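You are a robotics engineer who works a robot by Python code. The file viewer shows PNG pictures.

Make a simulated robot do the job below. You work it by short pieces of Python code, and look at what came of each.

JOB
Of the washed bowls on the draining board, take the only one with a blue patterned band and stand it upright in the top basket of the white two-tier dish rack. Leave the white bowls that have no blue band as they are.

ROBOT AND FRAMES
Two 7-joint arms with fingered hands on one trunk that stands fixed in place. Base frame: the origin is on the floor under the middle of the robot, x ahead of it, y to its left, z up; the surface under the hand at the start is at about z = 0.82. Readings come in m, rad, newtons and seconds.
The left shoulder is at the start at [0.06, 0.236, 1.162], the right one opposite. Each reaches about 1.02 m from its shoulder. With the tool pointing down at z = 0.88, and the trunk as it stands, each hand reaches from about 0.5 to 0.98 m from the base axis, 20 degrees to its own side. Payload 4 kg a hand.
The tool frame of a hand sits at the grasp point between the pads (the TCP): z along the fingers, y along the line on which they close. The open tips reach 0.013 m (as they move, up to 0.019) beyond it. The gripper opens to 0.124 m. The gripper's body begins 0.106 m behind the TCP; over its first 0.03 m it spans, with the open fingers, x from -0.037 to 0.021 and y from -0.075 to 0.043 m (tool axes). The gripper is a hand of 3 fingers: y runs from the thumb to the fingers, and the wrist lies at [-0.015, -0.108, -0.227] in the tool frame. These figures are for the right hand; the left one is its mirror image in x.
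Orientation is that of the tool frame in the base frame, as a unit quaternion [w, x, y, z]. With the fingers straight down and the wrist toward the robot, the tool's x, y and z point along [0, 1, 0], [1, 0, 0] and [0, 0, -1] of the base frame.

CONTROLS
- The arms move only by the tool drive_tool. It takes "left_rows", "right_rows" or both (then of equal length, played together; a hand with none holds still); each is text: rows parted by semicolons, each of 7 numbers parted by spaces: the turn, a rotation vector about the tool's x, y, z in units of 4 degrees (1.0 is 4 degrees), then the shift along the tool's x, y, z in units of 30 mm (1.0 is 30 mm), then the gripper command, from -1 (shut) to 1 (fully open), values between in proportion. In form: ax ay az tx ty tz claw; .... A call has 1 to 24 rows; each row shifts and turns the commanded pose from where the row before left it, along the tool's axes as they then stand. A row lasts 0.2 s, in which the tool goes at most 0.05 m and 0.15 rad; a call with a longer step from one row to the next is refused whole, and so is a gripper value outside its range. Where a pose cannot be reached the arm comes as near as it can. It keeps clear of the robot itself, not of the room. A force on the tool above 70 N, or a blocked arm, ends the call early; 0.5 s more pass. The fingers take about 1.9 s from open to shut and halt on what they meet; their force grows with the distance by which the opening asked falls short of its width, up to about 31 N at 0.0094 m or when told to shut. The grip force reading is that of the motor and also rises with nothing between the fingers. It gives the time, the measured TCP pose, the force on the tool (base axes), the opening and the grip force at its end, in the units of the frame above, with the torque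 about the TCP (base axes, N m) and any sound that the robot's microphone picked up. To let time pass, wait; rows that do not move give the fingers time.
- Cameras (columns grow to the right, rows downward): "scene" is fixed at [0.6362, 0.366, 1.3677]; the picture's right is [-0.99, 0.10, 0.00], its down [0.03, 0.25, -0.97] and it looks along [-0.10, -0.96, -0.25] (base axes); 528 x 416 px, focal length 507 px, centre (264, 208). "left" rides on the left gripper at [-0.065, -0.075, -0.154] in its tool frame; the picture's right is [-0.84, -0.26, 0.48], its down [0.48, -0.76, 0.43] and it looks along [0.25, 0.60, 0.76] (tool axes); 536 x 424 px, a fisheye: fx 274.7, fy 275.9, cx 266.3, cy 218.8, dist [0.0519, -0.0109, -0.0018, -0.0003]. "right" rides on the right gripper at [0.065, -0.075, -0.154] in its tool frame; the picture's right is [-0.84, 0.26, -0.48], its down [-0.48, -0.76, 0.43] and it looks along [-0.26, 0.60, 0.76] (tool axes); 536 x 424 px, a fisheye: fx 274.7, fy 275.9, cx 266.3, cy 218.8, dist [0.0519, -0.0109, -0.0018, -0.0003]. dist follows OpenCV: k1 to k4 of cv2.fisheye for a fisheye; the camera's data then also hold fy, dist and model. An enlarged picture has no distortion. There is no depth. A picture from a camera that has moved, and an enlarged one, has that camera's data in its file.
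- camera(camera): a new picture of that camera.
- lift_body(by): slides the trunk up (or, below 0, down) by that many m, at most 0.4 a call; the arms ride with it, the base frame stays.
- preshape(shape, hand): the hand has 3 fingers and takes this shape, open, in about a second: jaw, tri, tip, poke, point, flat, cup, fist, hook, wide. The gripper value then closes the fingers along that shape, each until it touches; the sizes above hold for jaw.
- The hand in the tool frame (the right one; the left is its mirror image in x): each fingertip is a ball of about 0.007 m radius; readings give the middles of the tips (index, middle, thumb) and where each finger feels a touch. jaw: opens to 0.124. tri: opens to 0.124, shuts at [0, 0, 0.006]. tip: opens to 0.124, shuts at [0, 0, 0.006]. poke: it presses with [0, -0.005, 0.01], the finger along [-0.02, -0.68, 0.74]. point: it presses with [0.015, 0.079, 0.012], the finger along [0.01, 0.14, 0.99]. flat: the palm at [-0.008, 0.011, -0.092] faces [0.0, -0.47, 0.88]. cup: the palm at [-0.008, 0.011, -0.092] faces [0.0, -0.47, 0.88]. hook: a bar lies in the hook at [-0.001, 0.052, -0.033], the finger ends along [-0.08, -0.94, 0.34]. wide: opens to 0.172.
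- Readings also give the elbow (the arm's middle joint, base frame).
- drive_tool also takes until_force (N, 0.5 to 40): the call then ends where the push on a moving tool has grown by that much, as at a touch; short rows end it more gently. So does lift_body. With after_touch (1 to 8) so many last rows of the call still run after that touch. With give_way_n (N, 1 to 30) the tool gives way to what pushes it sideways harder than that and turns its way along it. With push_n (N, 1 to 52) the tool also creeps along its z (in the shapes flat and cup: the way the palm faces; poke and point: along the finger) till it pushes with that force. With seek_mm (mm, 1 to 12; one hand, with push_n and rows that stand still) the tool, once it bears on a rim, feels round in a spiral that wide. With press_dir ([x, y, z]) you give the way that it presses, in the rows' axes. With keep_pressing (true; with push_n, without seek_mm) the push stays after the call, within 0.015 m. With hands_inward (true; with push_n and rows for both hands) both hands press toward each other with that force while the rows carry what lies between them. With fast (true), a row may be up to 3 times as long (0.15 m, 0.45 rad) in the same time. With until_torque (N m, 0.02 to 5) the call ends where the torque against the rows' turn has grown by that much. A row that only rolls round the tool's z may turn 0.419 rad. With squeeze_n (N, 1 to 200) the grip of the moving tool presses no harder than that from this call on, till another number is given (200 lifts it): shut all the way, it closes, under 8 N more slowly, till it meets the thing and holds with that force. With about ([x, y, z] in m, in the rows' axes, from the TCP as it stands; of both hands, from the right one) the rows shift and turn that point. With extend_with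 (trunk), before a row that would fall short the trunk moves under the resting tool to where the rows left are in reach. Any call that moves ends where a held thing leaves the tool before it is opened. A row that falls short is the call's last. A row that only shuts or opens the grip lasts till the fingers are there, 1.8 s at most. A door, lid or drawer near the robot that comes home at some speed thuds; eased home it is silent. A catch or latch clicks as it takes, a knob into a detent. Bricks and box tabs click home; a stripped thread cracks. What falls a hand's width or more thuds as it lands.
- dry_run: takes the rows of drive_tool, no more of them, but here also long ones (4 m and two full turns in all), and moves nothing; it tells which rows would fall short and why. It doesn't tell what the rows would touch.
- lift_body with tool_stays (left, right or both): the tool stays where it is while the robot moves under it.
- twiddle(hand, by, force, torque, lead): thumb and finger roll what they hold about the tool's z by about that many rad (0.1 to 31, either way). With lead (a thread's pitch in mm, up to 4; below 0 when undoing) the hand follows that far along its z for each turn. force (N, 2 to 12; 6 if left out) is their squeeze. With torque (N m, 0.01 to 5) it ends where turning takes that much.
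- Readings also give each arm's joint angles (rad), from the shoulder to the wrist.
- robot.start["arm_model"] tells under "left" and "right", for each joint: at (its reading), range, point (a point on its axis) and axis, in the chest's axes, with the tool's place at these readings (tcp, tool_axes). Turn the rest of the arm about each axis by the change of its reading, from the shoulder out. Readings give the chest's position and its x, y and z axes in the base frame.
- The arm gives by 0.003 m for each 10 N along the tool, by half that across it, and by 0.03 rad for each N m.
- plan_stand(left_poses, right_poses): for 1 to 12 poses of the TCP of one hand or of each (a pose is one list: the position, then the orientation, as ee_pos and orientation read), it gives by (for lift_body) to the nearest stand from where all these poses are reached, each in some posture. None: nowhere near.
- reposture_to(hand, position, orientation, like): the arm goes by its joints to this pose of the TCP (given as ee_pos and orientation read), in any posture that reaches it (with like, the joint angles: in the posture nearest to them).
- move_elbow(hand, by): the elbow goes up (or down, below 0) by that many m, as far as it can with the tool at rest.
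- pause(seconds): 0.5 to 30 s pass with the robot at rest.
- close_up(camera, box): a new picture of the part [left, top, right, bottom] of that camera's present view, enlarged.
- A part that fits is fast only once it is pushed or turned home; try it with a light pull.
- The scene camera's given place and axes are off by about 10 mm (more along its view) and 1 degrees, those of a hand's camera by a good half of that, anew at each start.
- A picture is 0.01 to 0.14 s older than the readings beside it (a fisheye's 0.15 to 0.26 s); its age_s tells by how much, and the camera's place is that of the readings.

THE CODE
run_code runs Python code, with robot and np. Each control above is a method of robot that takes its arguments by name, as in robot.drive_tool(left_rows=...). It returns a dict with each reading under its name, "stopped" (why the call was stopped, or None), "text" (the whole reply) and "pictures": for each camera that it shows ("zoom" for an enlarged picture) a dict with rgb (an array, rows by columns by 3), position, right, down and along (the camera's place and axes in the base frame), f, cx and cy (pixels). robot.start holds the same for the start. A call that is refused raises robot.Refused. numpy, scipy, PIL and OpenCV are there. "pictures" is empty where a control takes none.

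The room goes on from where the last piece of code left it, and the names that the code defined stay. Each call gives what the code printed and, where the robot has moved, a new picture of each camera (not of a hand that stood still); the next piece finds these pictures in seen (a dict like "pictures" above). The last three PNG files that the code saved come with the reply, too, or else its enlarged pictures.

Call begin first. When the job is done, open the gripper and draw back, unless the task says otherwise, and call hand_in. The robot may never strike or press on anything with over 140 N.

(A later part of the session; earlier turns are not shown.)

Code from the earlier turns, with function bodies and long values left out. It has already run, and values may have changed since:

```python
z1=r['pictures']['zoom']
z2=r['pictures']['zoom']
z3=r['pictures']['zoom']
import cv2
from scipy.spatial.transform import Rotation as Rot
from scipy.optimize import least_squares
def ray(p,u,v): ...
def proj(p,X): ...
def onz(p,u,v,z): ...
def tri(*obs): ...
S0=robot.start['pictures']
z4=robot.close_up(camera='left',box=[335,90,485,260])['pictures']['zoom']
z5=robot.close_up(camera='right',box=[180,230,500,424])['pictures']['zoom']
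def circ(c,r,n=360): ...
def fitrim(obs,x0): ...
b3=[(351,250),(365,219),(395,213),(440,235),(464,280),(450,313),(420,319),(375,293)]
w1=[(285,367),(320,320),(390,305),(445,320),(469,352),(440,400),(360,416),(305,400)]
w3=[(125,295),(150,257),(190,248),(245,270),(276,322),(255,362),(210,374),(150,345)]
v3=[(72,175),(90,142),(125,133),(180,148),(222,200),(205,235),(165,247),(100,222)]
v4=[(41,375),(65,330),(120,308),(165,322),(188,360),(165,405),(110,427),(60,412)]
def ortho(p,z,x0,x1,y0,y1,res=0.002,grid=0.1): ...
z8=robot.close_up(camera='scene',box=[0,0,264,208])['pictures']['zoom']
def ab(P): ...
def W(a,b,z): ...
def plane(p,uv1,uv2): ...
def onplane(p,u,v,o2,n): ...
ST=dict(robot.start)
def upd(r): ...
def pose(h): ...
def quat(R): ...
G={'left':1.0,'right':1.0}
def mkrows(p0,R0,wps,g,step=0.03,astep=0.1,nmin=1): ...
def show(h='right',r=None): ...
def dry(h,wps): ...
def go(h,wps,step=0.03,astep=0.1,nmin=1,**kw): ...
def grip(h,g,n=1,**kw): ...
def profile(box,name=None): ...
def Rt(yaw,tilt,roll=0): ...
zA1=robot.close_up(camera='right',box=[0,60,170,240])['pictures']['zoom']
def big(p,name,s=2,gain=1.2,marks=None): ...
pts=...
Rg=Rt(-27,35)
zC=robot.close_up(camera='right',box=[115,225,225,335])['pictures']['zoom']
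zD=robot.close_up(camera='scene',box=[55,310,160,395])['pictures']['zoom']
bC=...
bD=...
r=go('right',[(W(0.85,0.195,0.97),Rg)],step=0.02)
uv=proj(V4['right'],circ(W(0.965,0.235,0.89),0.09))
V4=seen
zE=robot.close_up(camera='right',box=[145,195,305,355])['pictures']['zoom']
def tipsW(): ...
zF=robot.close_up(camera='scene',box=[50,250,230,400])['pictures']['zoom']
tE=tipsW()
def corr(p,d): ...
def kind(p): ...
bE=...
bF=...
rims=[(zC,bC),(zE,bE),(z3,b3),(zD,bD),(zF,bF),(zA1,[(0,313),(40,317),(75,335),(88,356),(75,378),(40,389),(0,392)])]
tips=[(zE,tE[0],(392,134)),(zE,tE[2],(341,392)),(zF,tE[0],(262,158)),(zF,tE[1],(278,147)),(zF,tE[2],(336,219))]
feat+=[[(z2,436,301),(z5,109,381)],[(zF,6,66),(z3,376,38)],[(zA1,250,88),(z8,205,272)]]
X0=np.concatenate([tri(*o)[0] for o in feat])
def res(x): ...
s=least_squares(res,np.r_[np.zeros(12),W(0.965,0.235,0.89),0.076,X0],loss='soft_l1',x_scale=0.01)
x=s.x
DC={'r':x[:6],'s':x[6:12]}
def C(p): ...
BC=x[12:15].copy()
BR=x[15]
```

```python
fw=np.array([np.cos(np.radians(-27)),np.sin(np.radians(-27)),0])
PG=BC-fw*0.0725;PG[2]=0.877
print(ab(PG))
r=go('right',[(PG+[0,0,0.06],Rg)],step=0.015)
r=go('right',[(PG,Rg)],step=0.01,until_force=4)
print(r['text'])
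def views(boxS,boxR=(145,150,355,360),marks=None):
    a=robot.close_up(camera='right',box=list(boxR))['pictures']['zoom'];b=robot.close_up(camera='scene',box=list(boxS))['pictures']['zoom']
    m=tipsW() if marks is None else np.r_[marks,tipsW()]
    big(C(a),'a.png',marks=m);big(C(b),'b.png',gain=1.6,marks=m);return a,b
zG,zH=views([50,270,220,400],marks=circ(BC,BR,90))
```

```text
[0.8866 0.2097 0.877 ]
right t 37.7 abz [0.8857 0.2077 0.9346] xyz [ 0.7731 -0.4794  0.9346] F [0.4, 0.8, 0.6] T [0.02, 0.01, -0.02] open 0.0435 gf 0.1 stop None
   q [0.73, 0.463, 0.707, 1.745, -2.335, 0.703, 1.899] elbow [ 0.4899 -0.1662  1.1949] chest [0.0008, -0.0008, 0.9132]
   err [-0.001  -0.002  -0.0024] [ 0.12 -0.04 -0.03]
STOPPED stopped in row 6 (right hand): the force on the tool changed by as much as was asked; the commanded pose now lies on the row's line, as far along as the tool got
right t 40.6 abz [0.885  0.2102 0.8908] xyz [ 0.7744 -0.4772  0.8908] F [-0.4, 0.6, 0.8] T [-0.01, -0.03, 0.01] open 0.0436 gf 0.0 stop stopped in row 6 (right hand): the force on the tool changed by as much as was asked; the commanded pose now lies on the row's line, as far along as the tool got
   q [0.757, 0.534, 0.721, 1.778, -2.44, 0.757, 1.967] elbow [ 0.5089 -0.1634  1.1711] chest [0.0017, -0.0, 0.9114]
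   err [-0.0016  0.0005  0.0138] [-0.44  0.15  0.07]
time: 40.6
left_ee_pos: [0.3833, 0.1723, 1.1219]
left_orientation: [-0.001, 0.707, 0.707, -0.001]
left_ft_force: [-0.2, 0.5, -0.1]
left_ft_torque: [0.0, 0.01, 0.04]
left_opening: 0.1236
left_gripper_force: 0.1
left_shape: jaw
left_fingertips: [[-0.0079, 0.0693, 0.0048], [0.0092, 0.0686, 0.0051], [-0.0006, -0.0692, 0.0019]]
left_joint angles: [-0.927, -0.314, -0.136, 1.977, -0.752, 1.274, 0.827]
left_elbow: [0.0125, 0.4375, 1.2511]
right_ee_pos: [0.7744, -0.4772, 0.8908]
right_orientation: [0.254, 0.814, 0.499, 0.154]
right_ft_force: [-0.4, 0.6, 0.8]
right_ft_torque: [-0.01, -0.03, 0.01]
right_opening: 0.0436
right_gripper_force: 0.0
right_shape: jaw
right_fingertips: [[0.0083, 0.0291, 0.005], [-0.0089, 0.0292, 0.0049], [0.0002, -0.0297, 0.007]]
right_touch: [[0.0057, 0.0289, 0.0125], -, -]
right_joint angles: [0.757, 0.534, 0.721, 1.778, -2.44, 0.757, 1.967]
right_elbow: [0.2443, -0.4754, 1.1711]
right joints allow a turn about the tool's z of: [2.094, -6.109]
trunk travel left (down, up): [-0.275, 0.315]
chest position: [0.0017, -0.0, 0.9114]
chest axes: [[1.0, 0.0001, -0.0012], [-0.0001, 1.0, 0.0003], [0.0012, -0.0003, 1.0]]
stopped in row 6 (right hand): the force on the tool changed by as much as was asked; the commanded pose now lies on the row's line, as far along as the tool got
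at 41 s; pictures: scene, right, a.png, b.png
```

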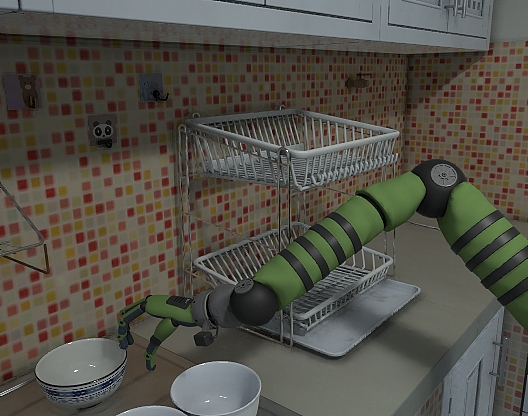

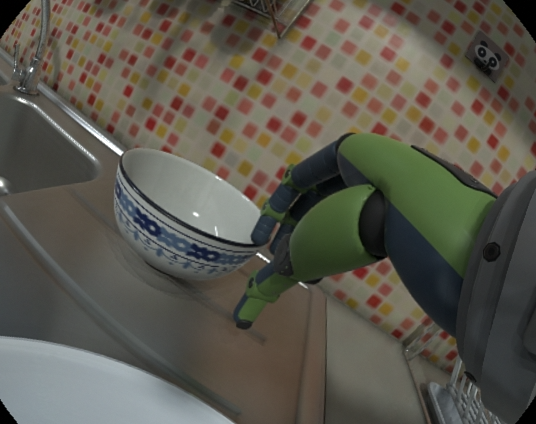

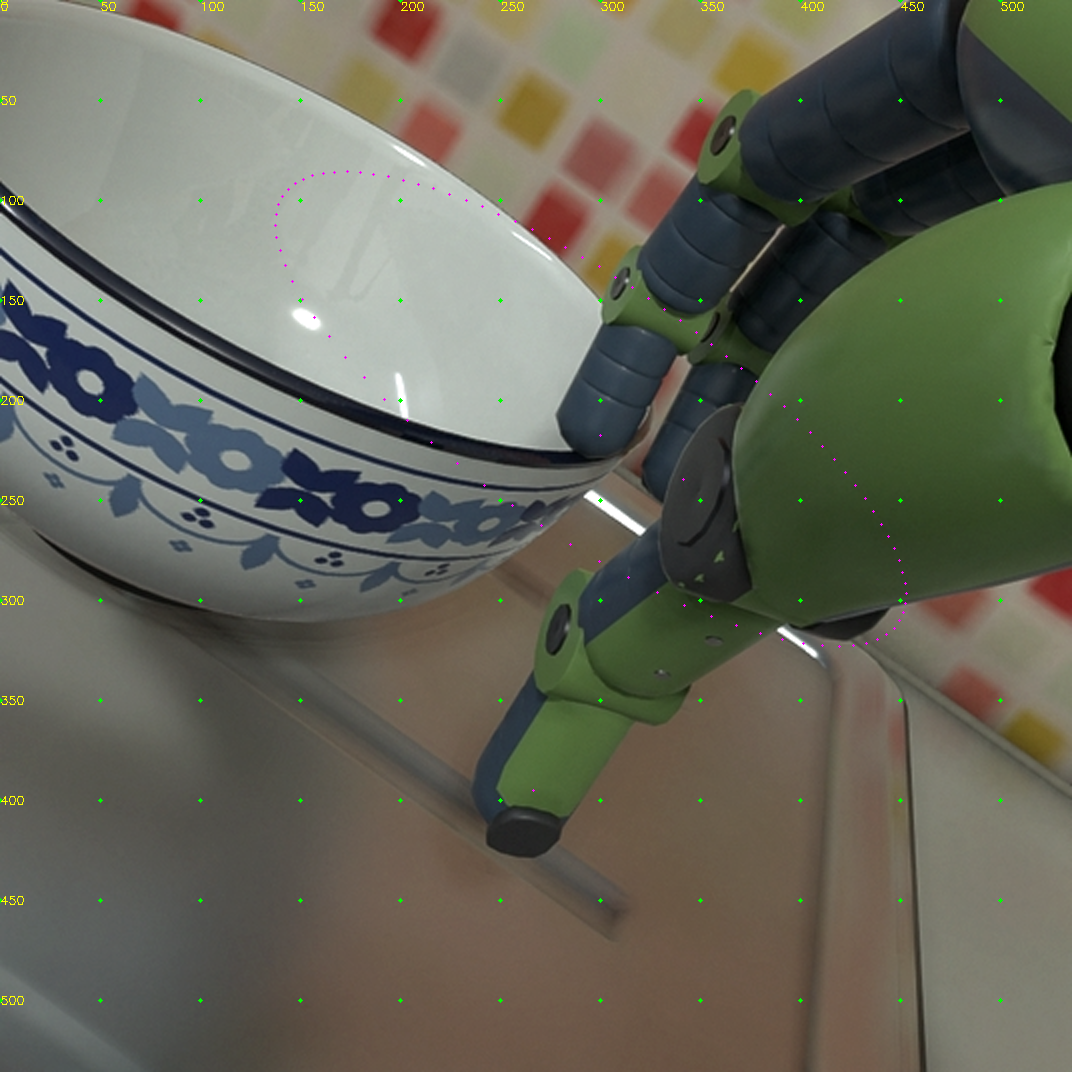

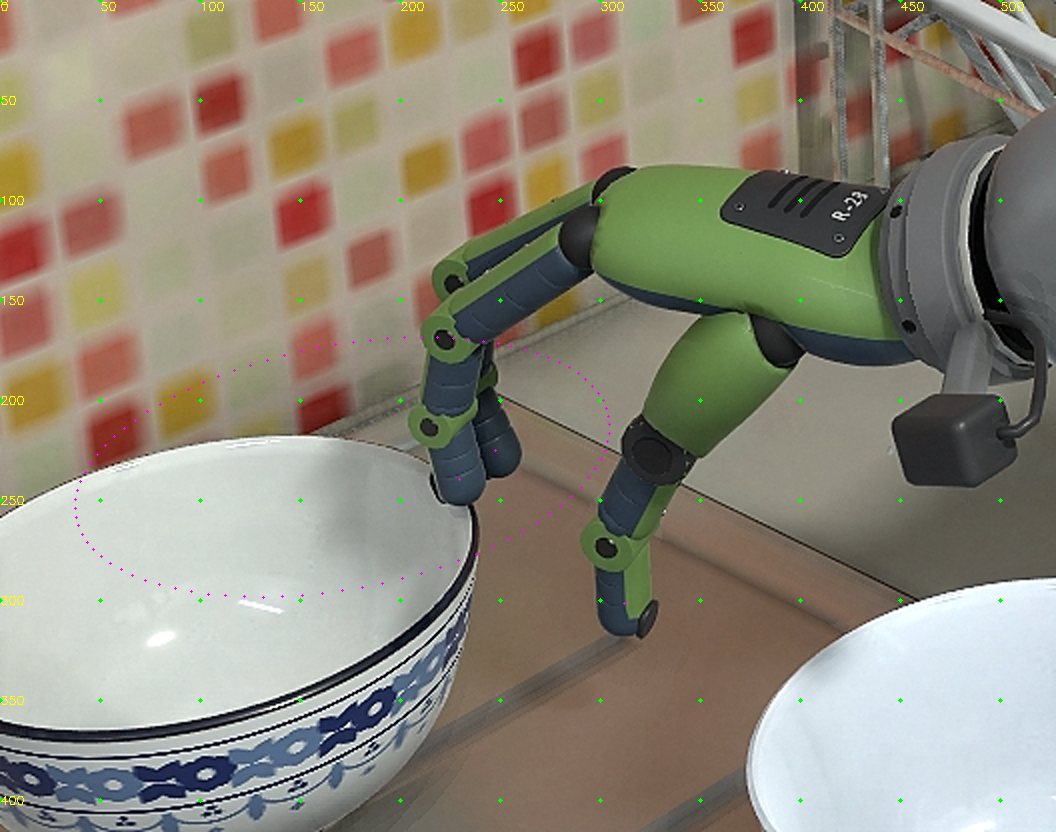

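```python
p,R=pose('right')
r=go('right',[(p+[0,0,0.07],Rg)],step=0.012)
zI0=robot.close_up(camera='scene',box=[20,320,150,416])['pictures']['zoom']
r=upd(robot.pause(seconds=2))
zI=robot.close_up(camera='scene',box=[20,320,150,416])['pictures']['zoom']
print('change in 2 s',np.abs(cv2.GaussianBlur(zI['rgb'],(7,7),0).astype(float)-cv2.GaussianBlur(zI0['rgb'],(7,7),0)).max())
zJ=robot.close_up(camera='right',box=[85,170,255,340])['pictures']['zoom']
big(zJ,'a.png');big(zI,'b.png',gain=1.6)
```

```text
right t 42.4 abz [0.883  0.211  0.9583] xyz [ 0.7736 -0.4752  0.9583] F [0.3, -0.2, 0.5] T [-0.03, 0.01, -0.02] open 0.0432 gf 0.2 stop None
   q [0.717, 0.436, 0.721, 1.717, -2.251, 0.688, 1.824] elbow [ 0.481  -0.1646  1.2018] chest [0.0017, -0.0, 0.9114]
   err [-0.002   0.0008 -0.0025] [-0.01 -0.25 -0.1 ]
change in 2 s 16.0
at 44 s; pictures: scene, right, a.png, b.png
```

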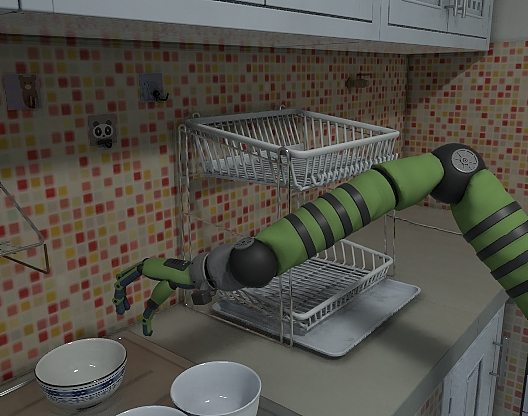

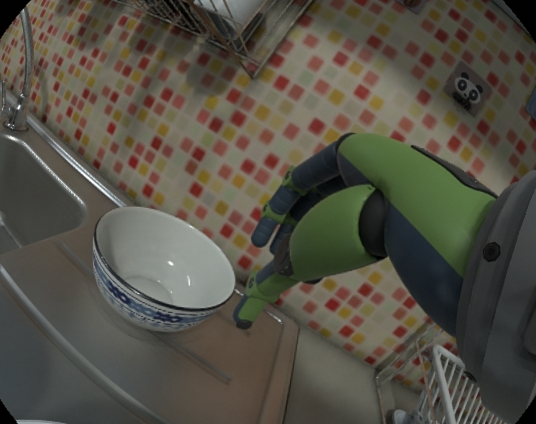

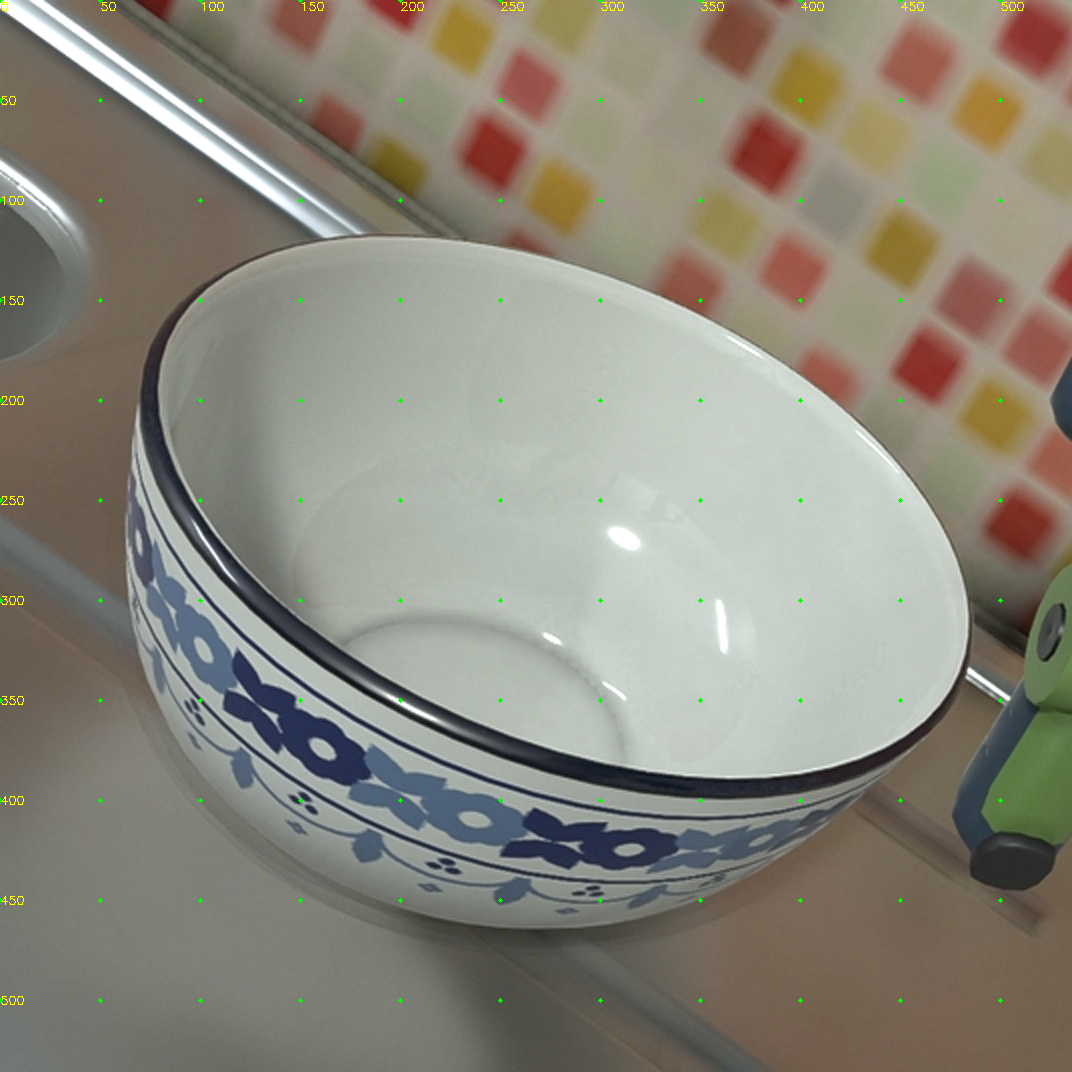

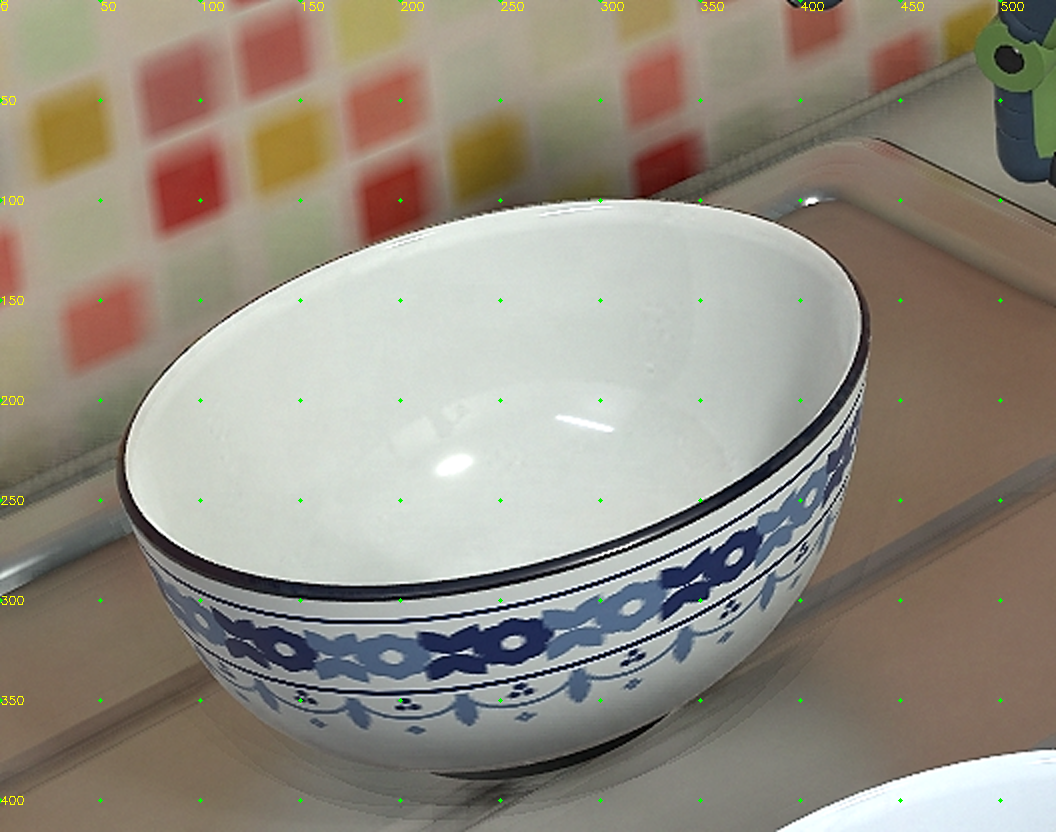

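```python
bJ=[(70,200),(78,168),(105,138),(180,117),(250,123),(350,156),(425,205),(470,260),(486,315),(475,353),(440,381),(370,397),(300,390),(200,354),(125,300),(85,250)]
bI=[(59,235),(72,200),(110,162),(175,122),(250,102),(310,99),(380,107),(420,131),(435,165),(425,200),(380,245),(300,282),(190,299),(110,290),(70,265)]
xx,e=fitrim([(C(zJ),bJ),(C(zI),bI)],[0.88,-0.47,0.896,0.0757]);print(ab(xx[:3]),xx[3],np.abs(e).max())
BC2=xx[:3].copy();print('shift',ab(BC2-BC))
# white bowls unchanged? compare scene crops
a=S0['scene']['rgb'][355:416,160:270].astype(float);b=seen['scene']['rgb'][355:416,160:270].astype(float)
print('white bowl diff',np.abs(a-b).mean())
for nm,o in (('w',[(C(z3),w3),(C(z1),w1)]),('v',[(C(z3),v3),(z4,v4)])):
    xx,e=fitrim(o,[0.65,-0.3,0.89,0.07]);print(nm,ab(xx[:3]),xx[3])
for yaw in (-27,-20,-15):
    f=np.array([np.cos(np.radians(yaw)),np.sin(np.radians(yaw)),0]);P=BC2-f*0.0725;P[2]=0.877;R=Rt(yaw,35)
    print(yaw,ab(P),'cam',ab(P+R.apply([0.065,-0.1,-0.16])),'wrist',ab(P+R.apply([-0.015,-0.108,-0.227])))
    dry('right',[(P+[0,0,0.07],R),(P,R)])
```

```text
[0.9343 0.2944 0.8952] 0.07653390368660466 0.0036
shift [-0.0213  0.0624 -0.001 ]
white bowl diff 21.07277694982613
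w [0.6945 0.2085 0.8983] 0.07042777633181628
v [0.6756 0.3349 0.9179] 0.0674561350783074
-27 [0.8653 0.272  0.877 ] cam [0.68   0.2802 0.9507] wrist [0.662  0.1902 1.001 ]
2 every row is in reach
right fingertips at the last pose, as now bent (base frame): [[0.833, -0.426, 0.89], [0.826, -0.441, 0.89], [0.788, -0.412, 0.855]]
-20 [0.8686 0.2638 0.877 ] cam [0.6837 0.2493 0.9507] wrist [0.6767 0.1578 1.001 ]
2 every row is in reach
right fingertips at the last pose, as now bent (base frame): [[0.83, -0.43, 0.89], [0.824, -0.447, 0.89], [0.783, -0.422, 0.855]]
-15 [0.8715 0.2582 0.877 ] cam [0.6886 0.2276 0.9507] wrist [0.6896 0.1358 1.001 ]
2 every row is in reach
right fingertips at the last pose, as now bent (base frame): [[0.828, -0.434, 0.89], [0.824, -0.451, 0.89], [0.781, -0.43, 0.855]]
at 44 s; pictures: scene
```

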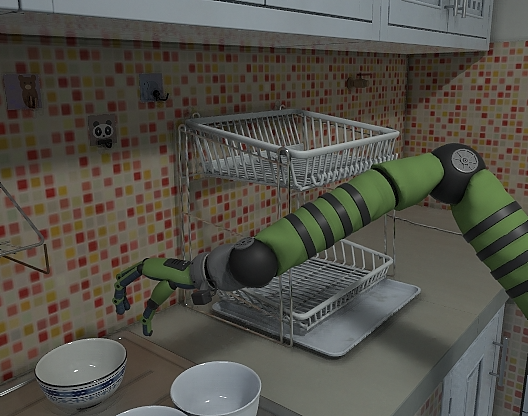

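```python
YG=-17;Rg=Rt(YG,35);fw=np.array([np.cos(np.radians(YG)),np.sin(np.radians(YG)),0])
BC=BC2.copy();BC[2]=0.896
PG=BC-fw*0.0725;PG[2]=0.877
r=go('right',[(PG+[0,0,0.075],Rg)],step=0.015,astep=0.05)
r=go('right',[(PG+[0,0,0.045],Rg)],step=0.01,until_force=3)
zG,zH=views([20,270,200,416],marks=circ(BC,BR,90))
```

```text
right t 45.6 abz [0.8715 0.2616 0.9516] xyz [ 0.8012 -0.4313  0.9516] F [0.2, 0.4, 0.4] T [-0.01, 0.01, -0.01] open 0.0432 gf 0.1 stop None
   q [0.705, 0.487, 0.744, 1.686, -2.327, 0.564, 1.798] elbow [ 0.4948 -0.1575  1.1897] chest [0.0018, -0.0, 0.9114]
   err [ 0.0013  0.0012 -0.0004] [-0.06 -0.04 -0.07]
right t 47.2 abz [0.8716 0.2602 0.9221] xyz [ 0.8003 -0.4323  0.9221] F [0.2, 0.6, 0.2] T [-0.01, -0.01, -0.01] open 0.0432 gf 0.2 stop None
   q [0.733, 0.532, 0.759, 1.717, -2.426, 0.602, 1.869] elbow [ 0.507  -0.159   1.1742] chest [0.0019, -0.0001, 0.9114]
   err [ 0.0013 -0.0002  0.0001] [-0.06 -0.04 -0.07]
at 47 s; pictures: scene, right, a.png, b.png
```

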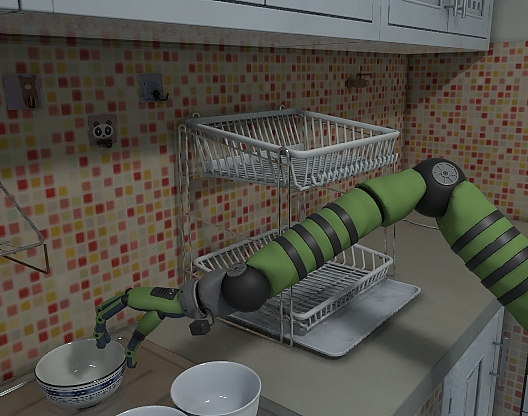

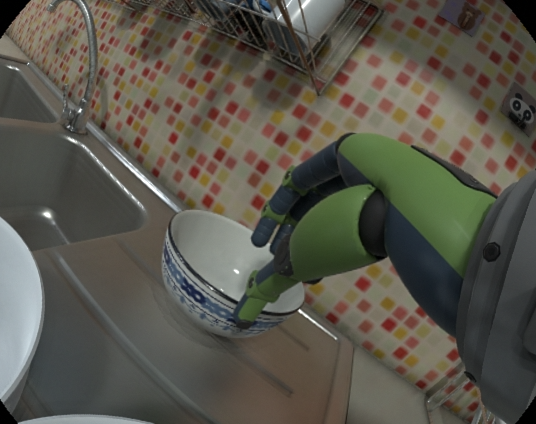

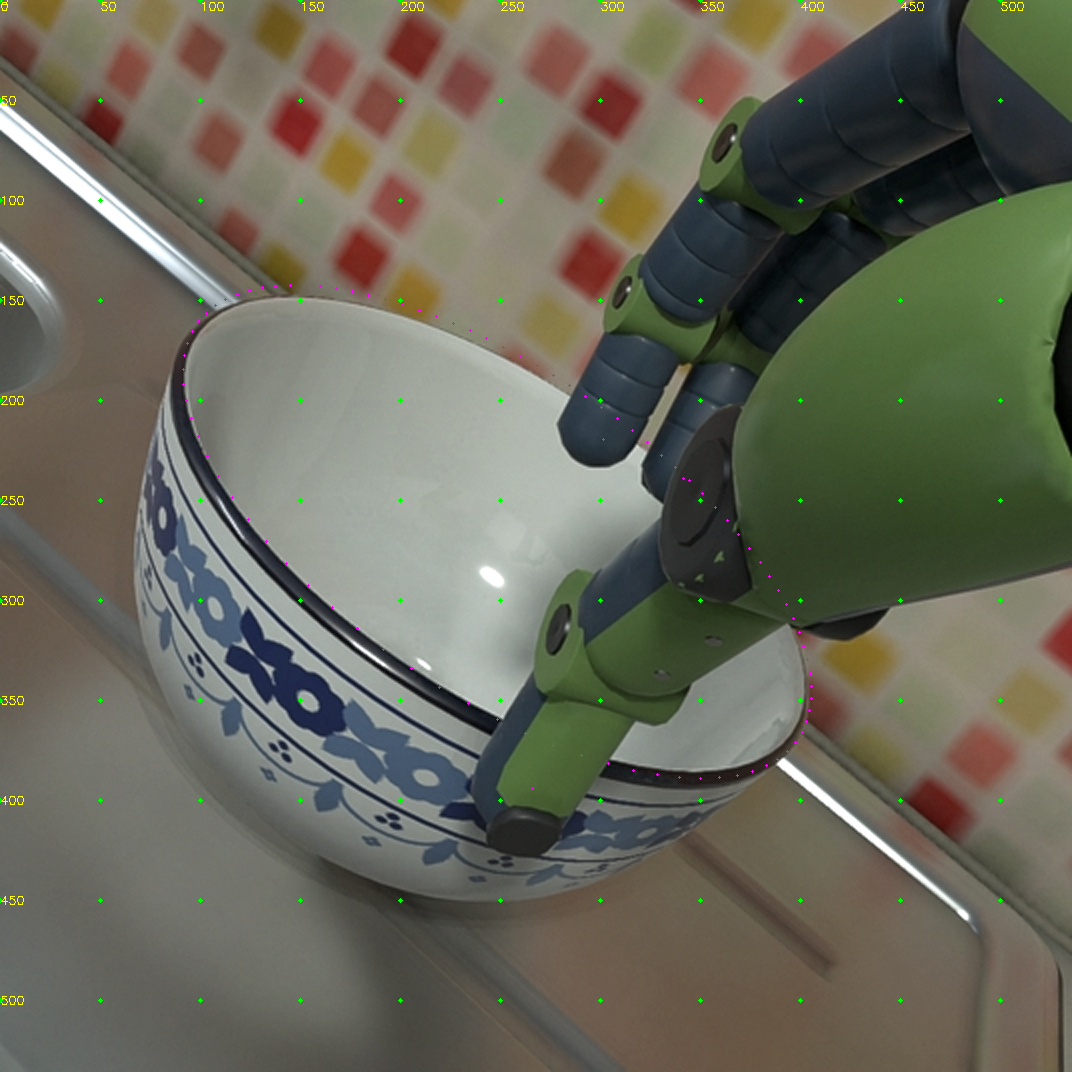

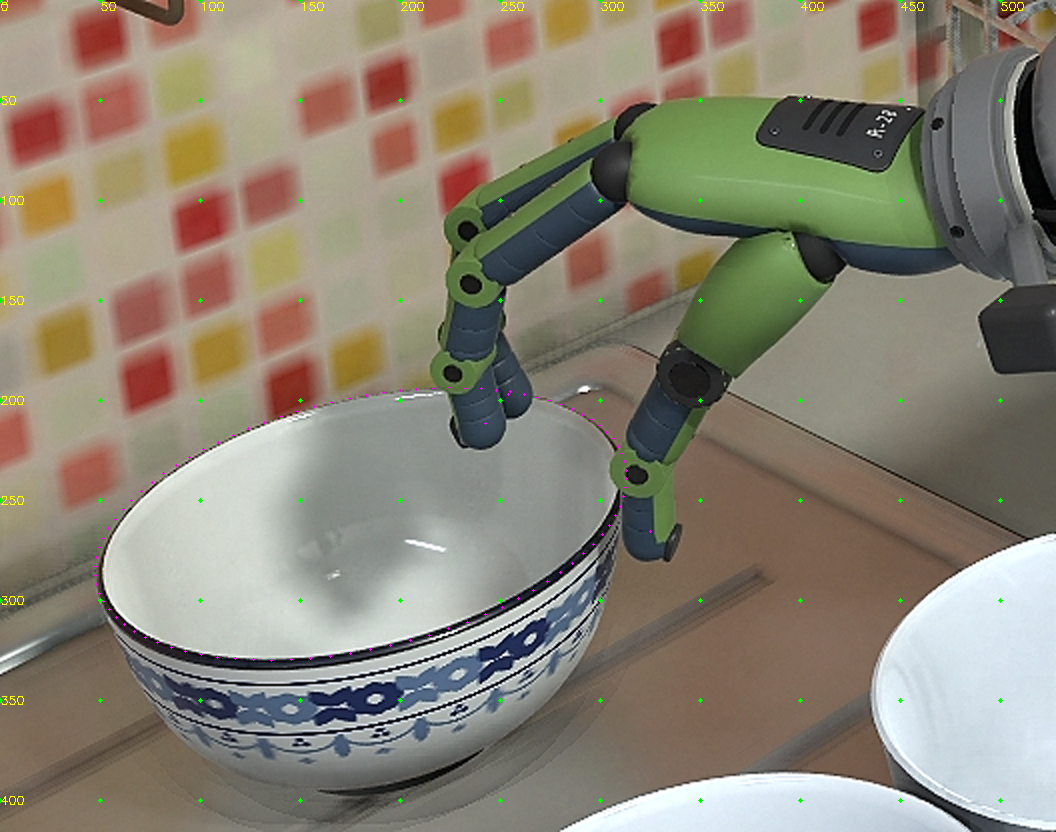

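```python
PG=BC-fw*0.075;PG[2]=0.876
r=go('right',[(PG,Rg)],step=0.008,until_force=3)
print(ST.get('right_touch') if 'right_touch' in r else 'no touch')
zG,zH=views([20,270,200,416],marks=circ(BC,BR,90))
```

```text
right t 49.5 abz [0.8687 0.2589 0.876 ] xyz [ 0.7973 -0.4312  0.876 ] F [0.8, 0.0, 0.5] T [-0.04, -0.02, 0.04] open 0.0432 gf 0.1 stop None
   q [0.768, 0.604, 0.775, 1.763, -2.566, 0.672, 1.953] elbow [ 0.5262 -0.1614  1.153 ] chest [0.0019, -0.0001, 0.9114]
   err [ 0.0006 -0.0003  0.    ] [0.19 0.37 0.14]
no touch
at 49 s; pictures: scene, right, a.png, b.png
```

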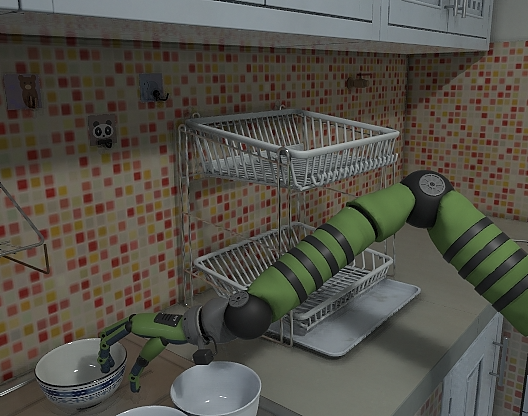

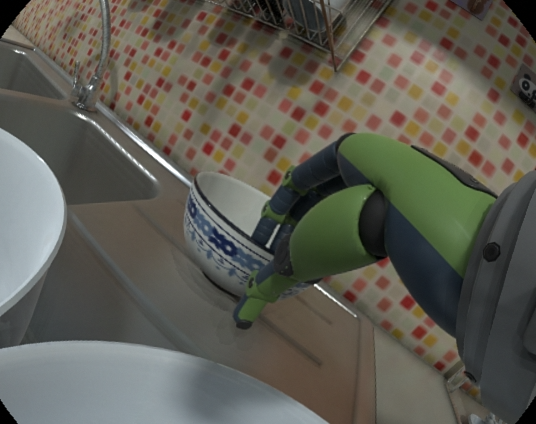

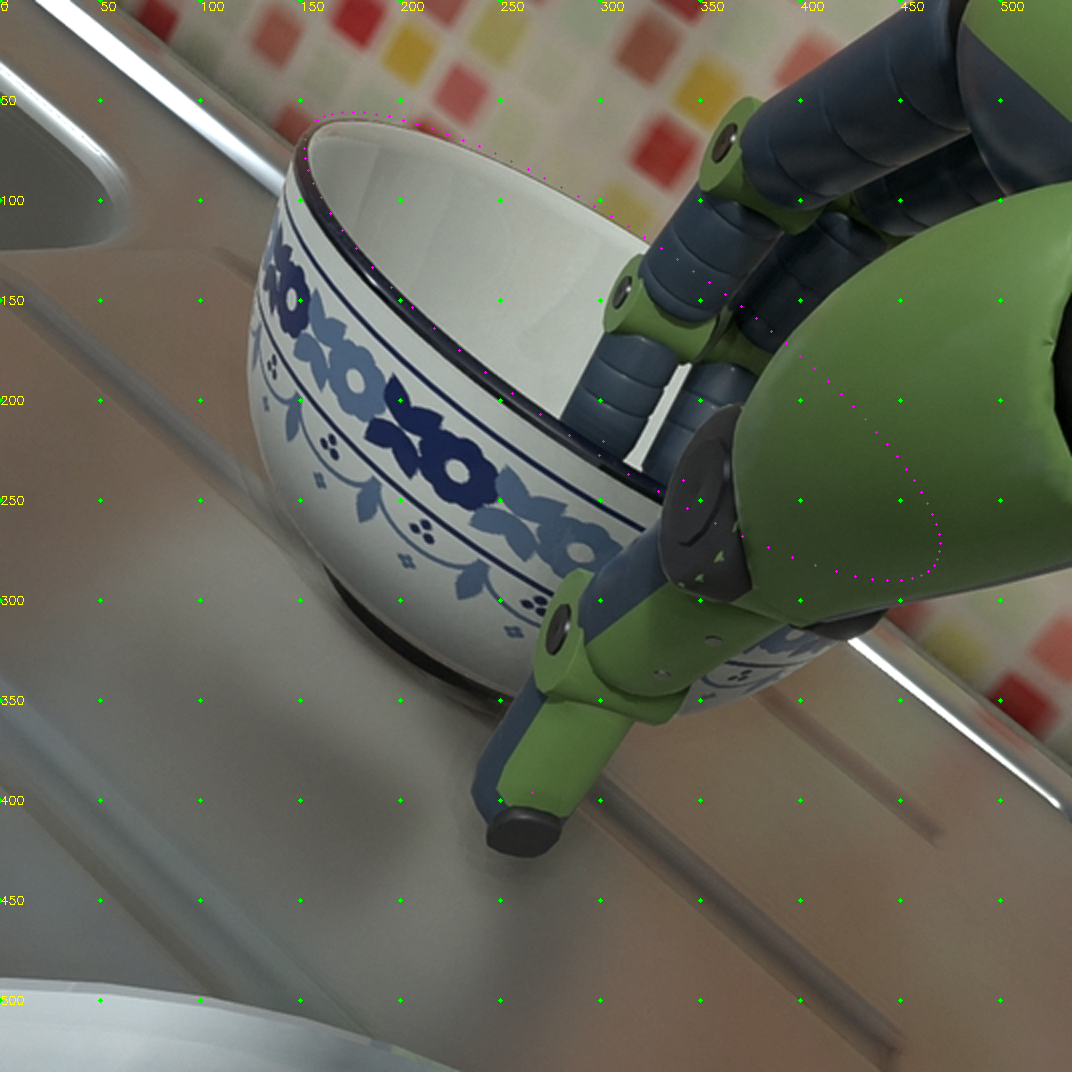

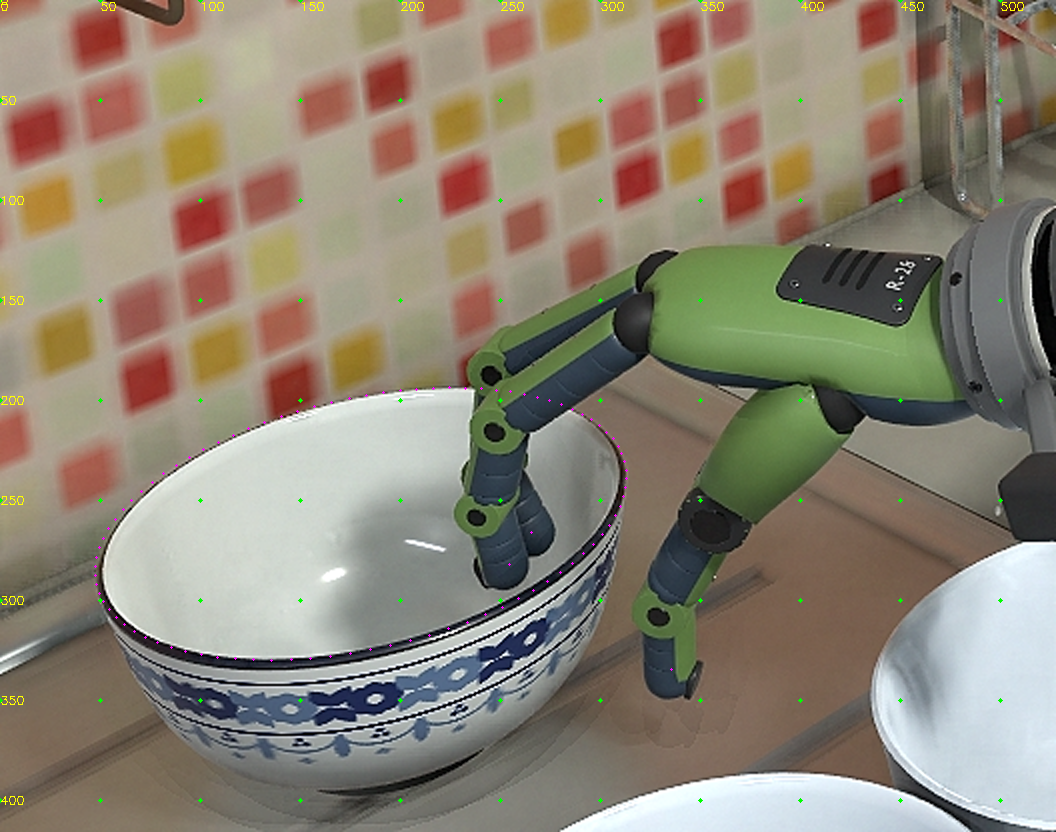

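```python
rows=';'.join('0 0 0 0 0 0 %.2f'%g for g in (-0.4,-0.5,-0.6,-0.7,-0.8,-0.9,-1,-1,-1,-1))
r=upd(robot.drive_tool(right_rows=rows));G['right']=-1;show();print(ST['right_fingertips'],r.get('right_touch'))
r=upd(robot.pause(seconds=0.6));print(r['text'])
zG,zH=views([20,270,200,416],marks=circ(BC,BR,90))
```

```text
right t 53.5 abz [0.8683 0.26   0.8751] xyz [ 0.7978 -0.4301  0.8751] F [-0.8, 0.4, 0.1] T [0.07, 0.14, -0.02] open 0.0017 gf 31.8 stop None
   q [0.766, 0.604, 0.773, 1.761, -2.559, 0.668, 1.948] elbow [ 0.528  -0.165   1.1515] chest [0.0019, -0.0001, 0.9114]
[[0.0093, 0.0099, 0.0048], [-0.0089, 0.014, 0.0045], [-0.0012, -0.0032, 0.0067]] [[0.0099, 0.006, 0.0029], [-0.0096, 0.0095, 0.0039], [0.0003, 0.0014, 0.0087]]
time: 54.1
left_ee_pos: [0.3834, 0.1721, 1.1219]
left_orientation: [-0.001, 0.707, 0.707, -0.001]
left_ft_force: [0.5, -0.2, 0.5]
left_mean force: [-0.22, -0.31, -0.51]
left_ft_torque: [0.0, 0.03, -0.03]
left_opening: 0.1236
left_gripper_force: 0.1
left_shape: jaw
left_fingertips: [[-0.0079, 0.0693, 0.0048], [0.0092, 0.0686, 0.0051], [-0.0006, -0.0692, 0.0019]]
left_joint angles: [-0.927, -0.314, -0.136, 1.977, -0.752, 1.274, 0.827]
left_elbow: [0.0153, 0.4375, 1.2481]
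right_ee_pos: [0.7979, -0.4299, 0.875]
right_orientation: [0.243, 0.767, 0.568, 0.175]
right_ft_force: [0.3, -0.1, 0.1]
right_mean force: [0.05, -0.48, -0.35]
right_ft_torque: [0.05, 0.14, 0.0]
right_opening: 0.0017
right_gripper_force: 31.0
right_shape: jaw
right_fingertips: [[0.0093, 0.0099, 0.0048], [-0.0089, 0.014, 0.0045], [-0.0012, -0.0032, 0.0067]]
right_touch: [[0.0101, 0.0061, 0.0031], [-0.0103, 0.0104, 0.0044], [-0.0001, 0.0018, 0.0089]]
right_joint angles: [0.766, 0.604, 0.773, 1.761, -2.557, 0.668, 1.948]
right_elbow: [0.2596, -0.487, 1.1516]
trunk travel left (down, up): [-0.275, 0.315]
chest position: [0.002, -0.0001, 0.9114]
chest axes: [[1.0, 0.0, -0.0015], [0.0, 1.0, 0.0005], [0.0015, -0.0005, 1.0]]
at 54 s; pictures: scene, right, a.png, b.png
```

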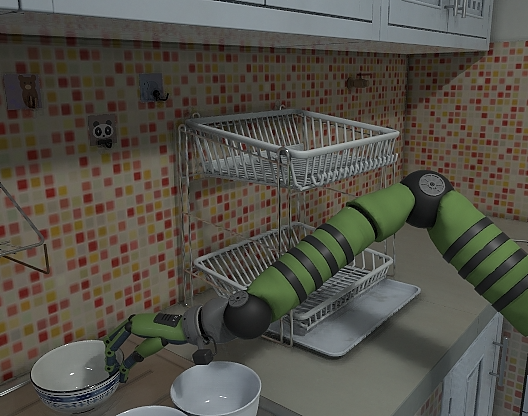

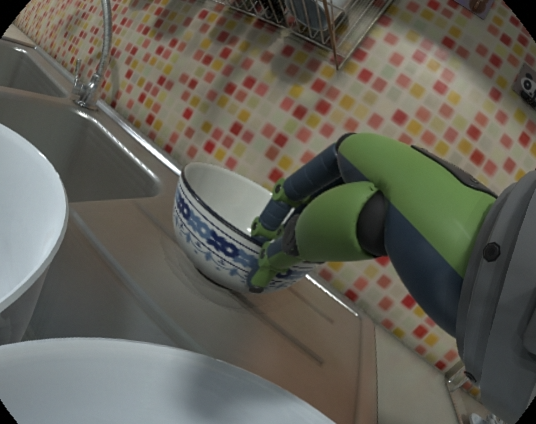

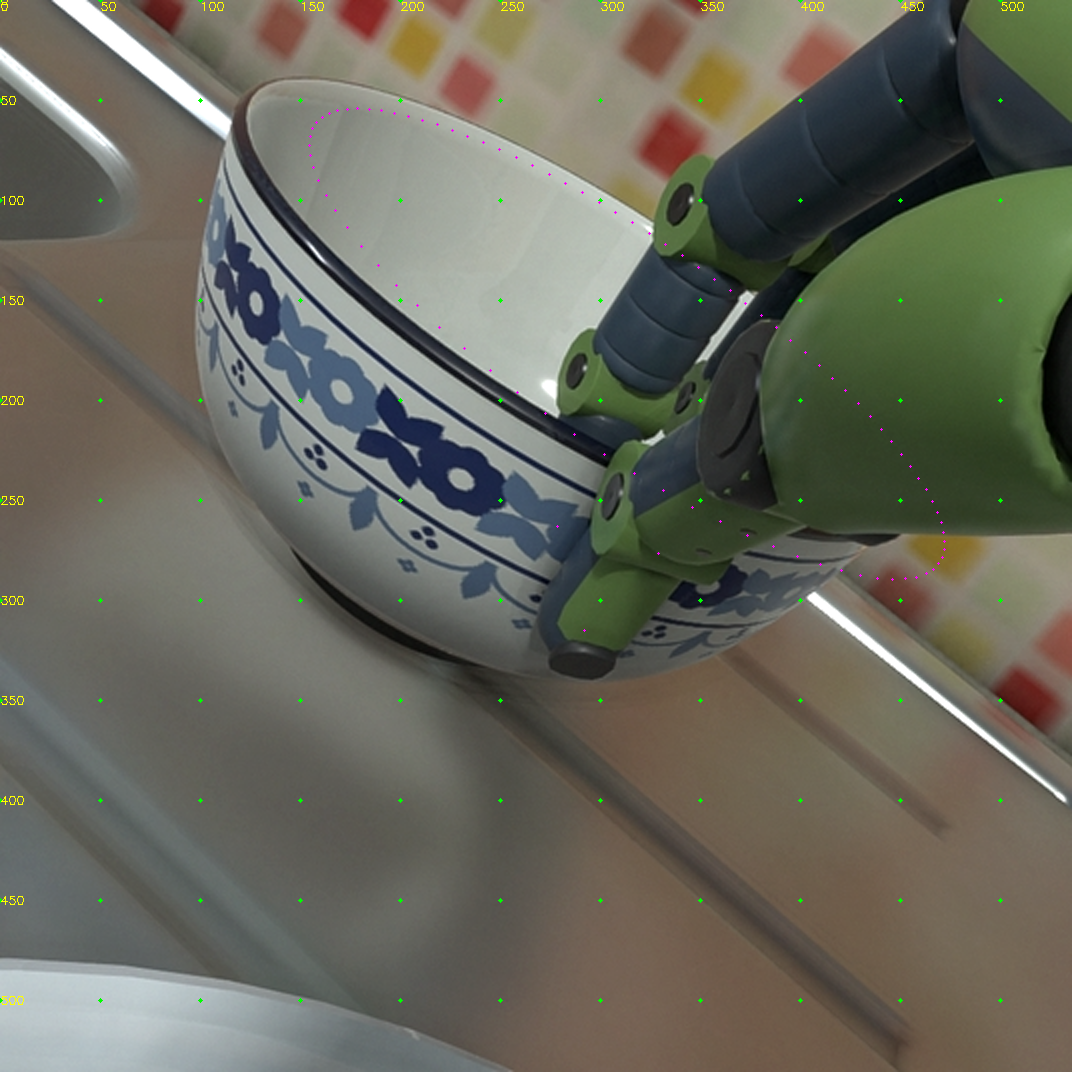

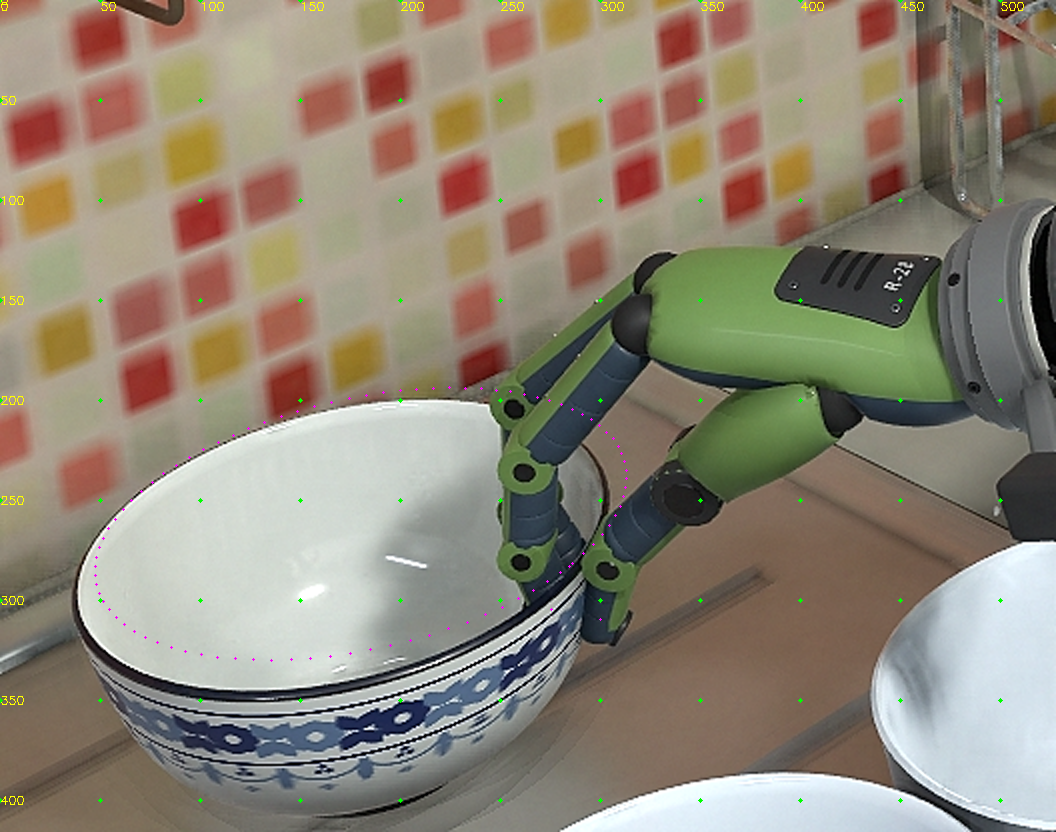

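```python
PGr,RGr=pose('right')
r=go('right',[(PGr+[0,0,0.025],Rg)],step=0.005)
r=upd(robot.pause(seconds=1));print(r['right_mean force'],r['right_ft_torque'],r.get('right_touch'),r['right_fingertips'])
zG,zH=views([20,270,200,416])
```

```text
right t 55.6 abz [0.8671 0.2577 0.9025] xyz [ 0.7954 -0.4309  0.9025] F [0.5, -0.1, -2.5] T [0.02, 0.18, -0.01] open 0.0005 gf 30.9 stop None
   q [0.764, 0.557, 0.78, 1.754, -2.503, 0.635, 1.925] elbow [ 0.5139 -0.1635  1.1663] chest [0.002, -0.0001, 0.9114]
   err [-0.0011 -0.0025  0.0025] [ 0.34 -0.2  -0.04]
[0.23, -0.24, -3.02] [0.02, 0.23, 0.0] [[0.009, 0.006, 0.0034], [-0.0096, 0.01, 0.0036], [0.001, 0.0011, 0.0081]] [[0.0091, 0.0082, 0.0037], [-0.0089, 0.014, 0.0045], [0.0, -0.0036, 0.0071]]
at 57 s; pictures: scene, right, a.png, b.png
```

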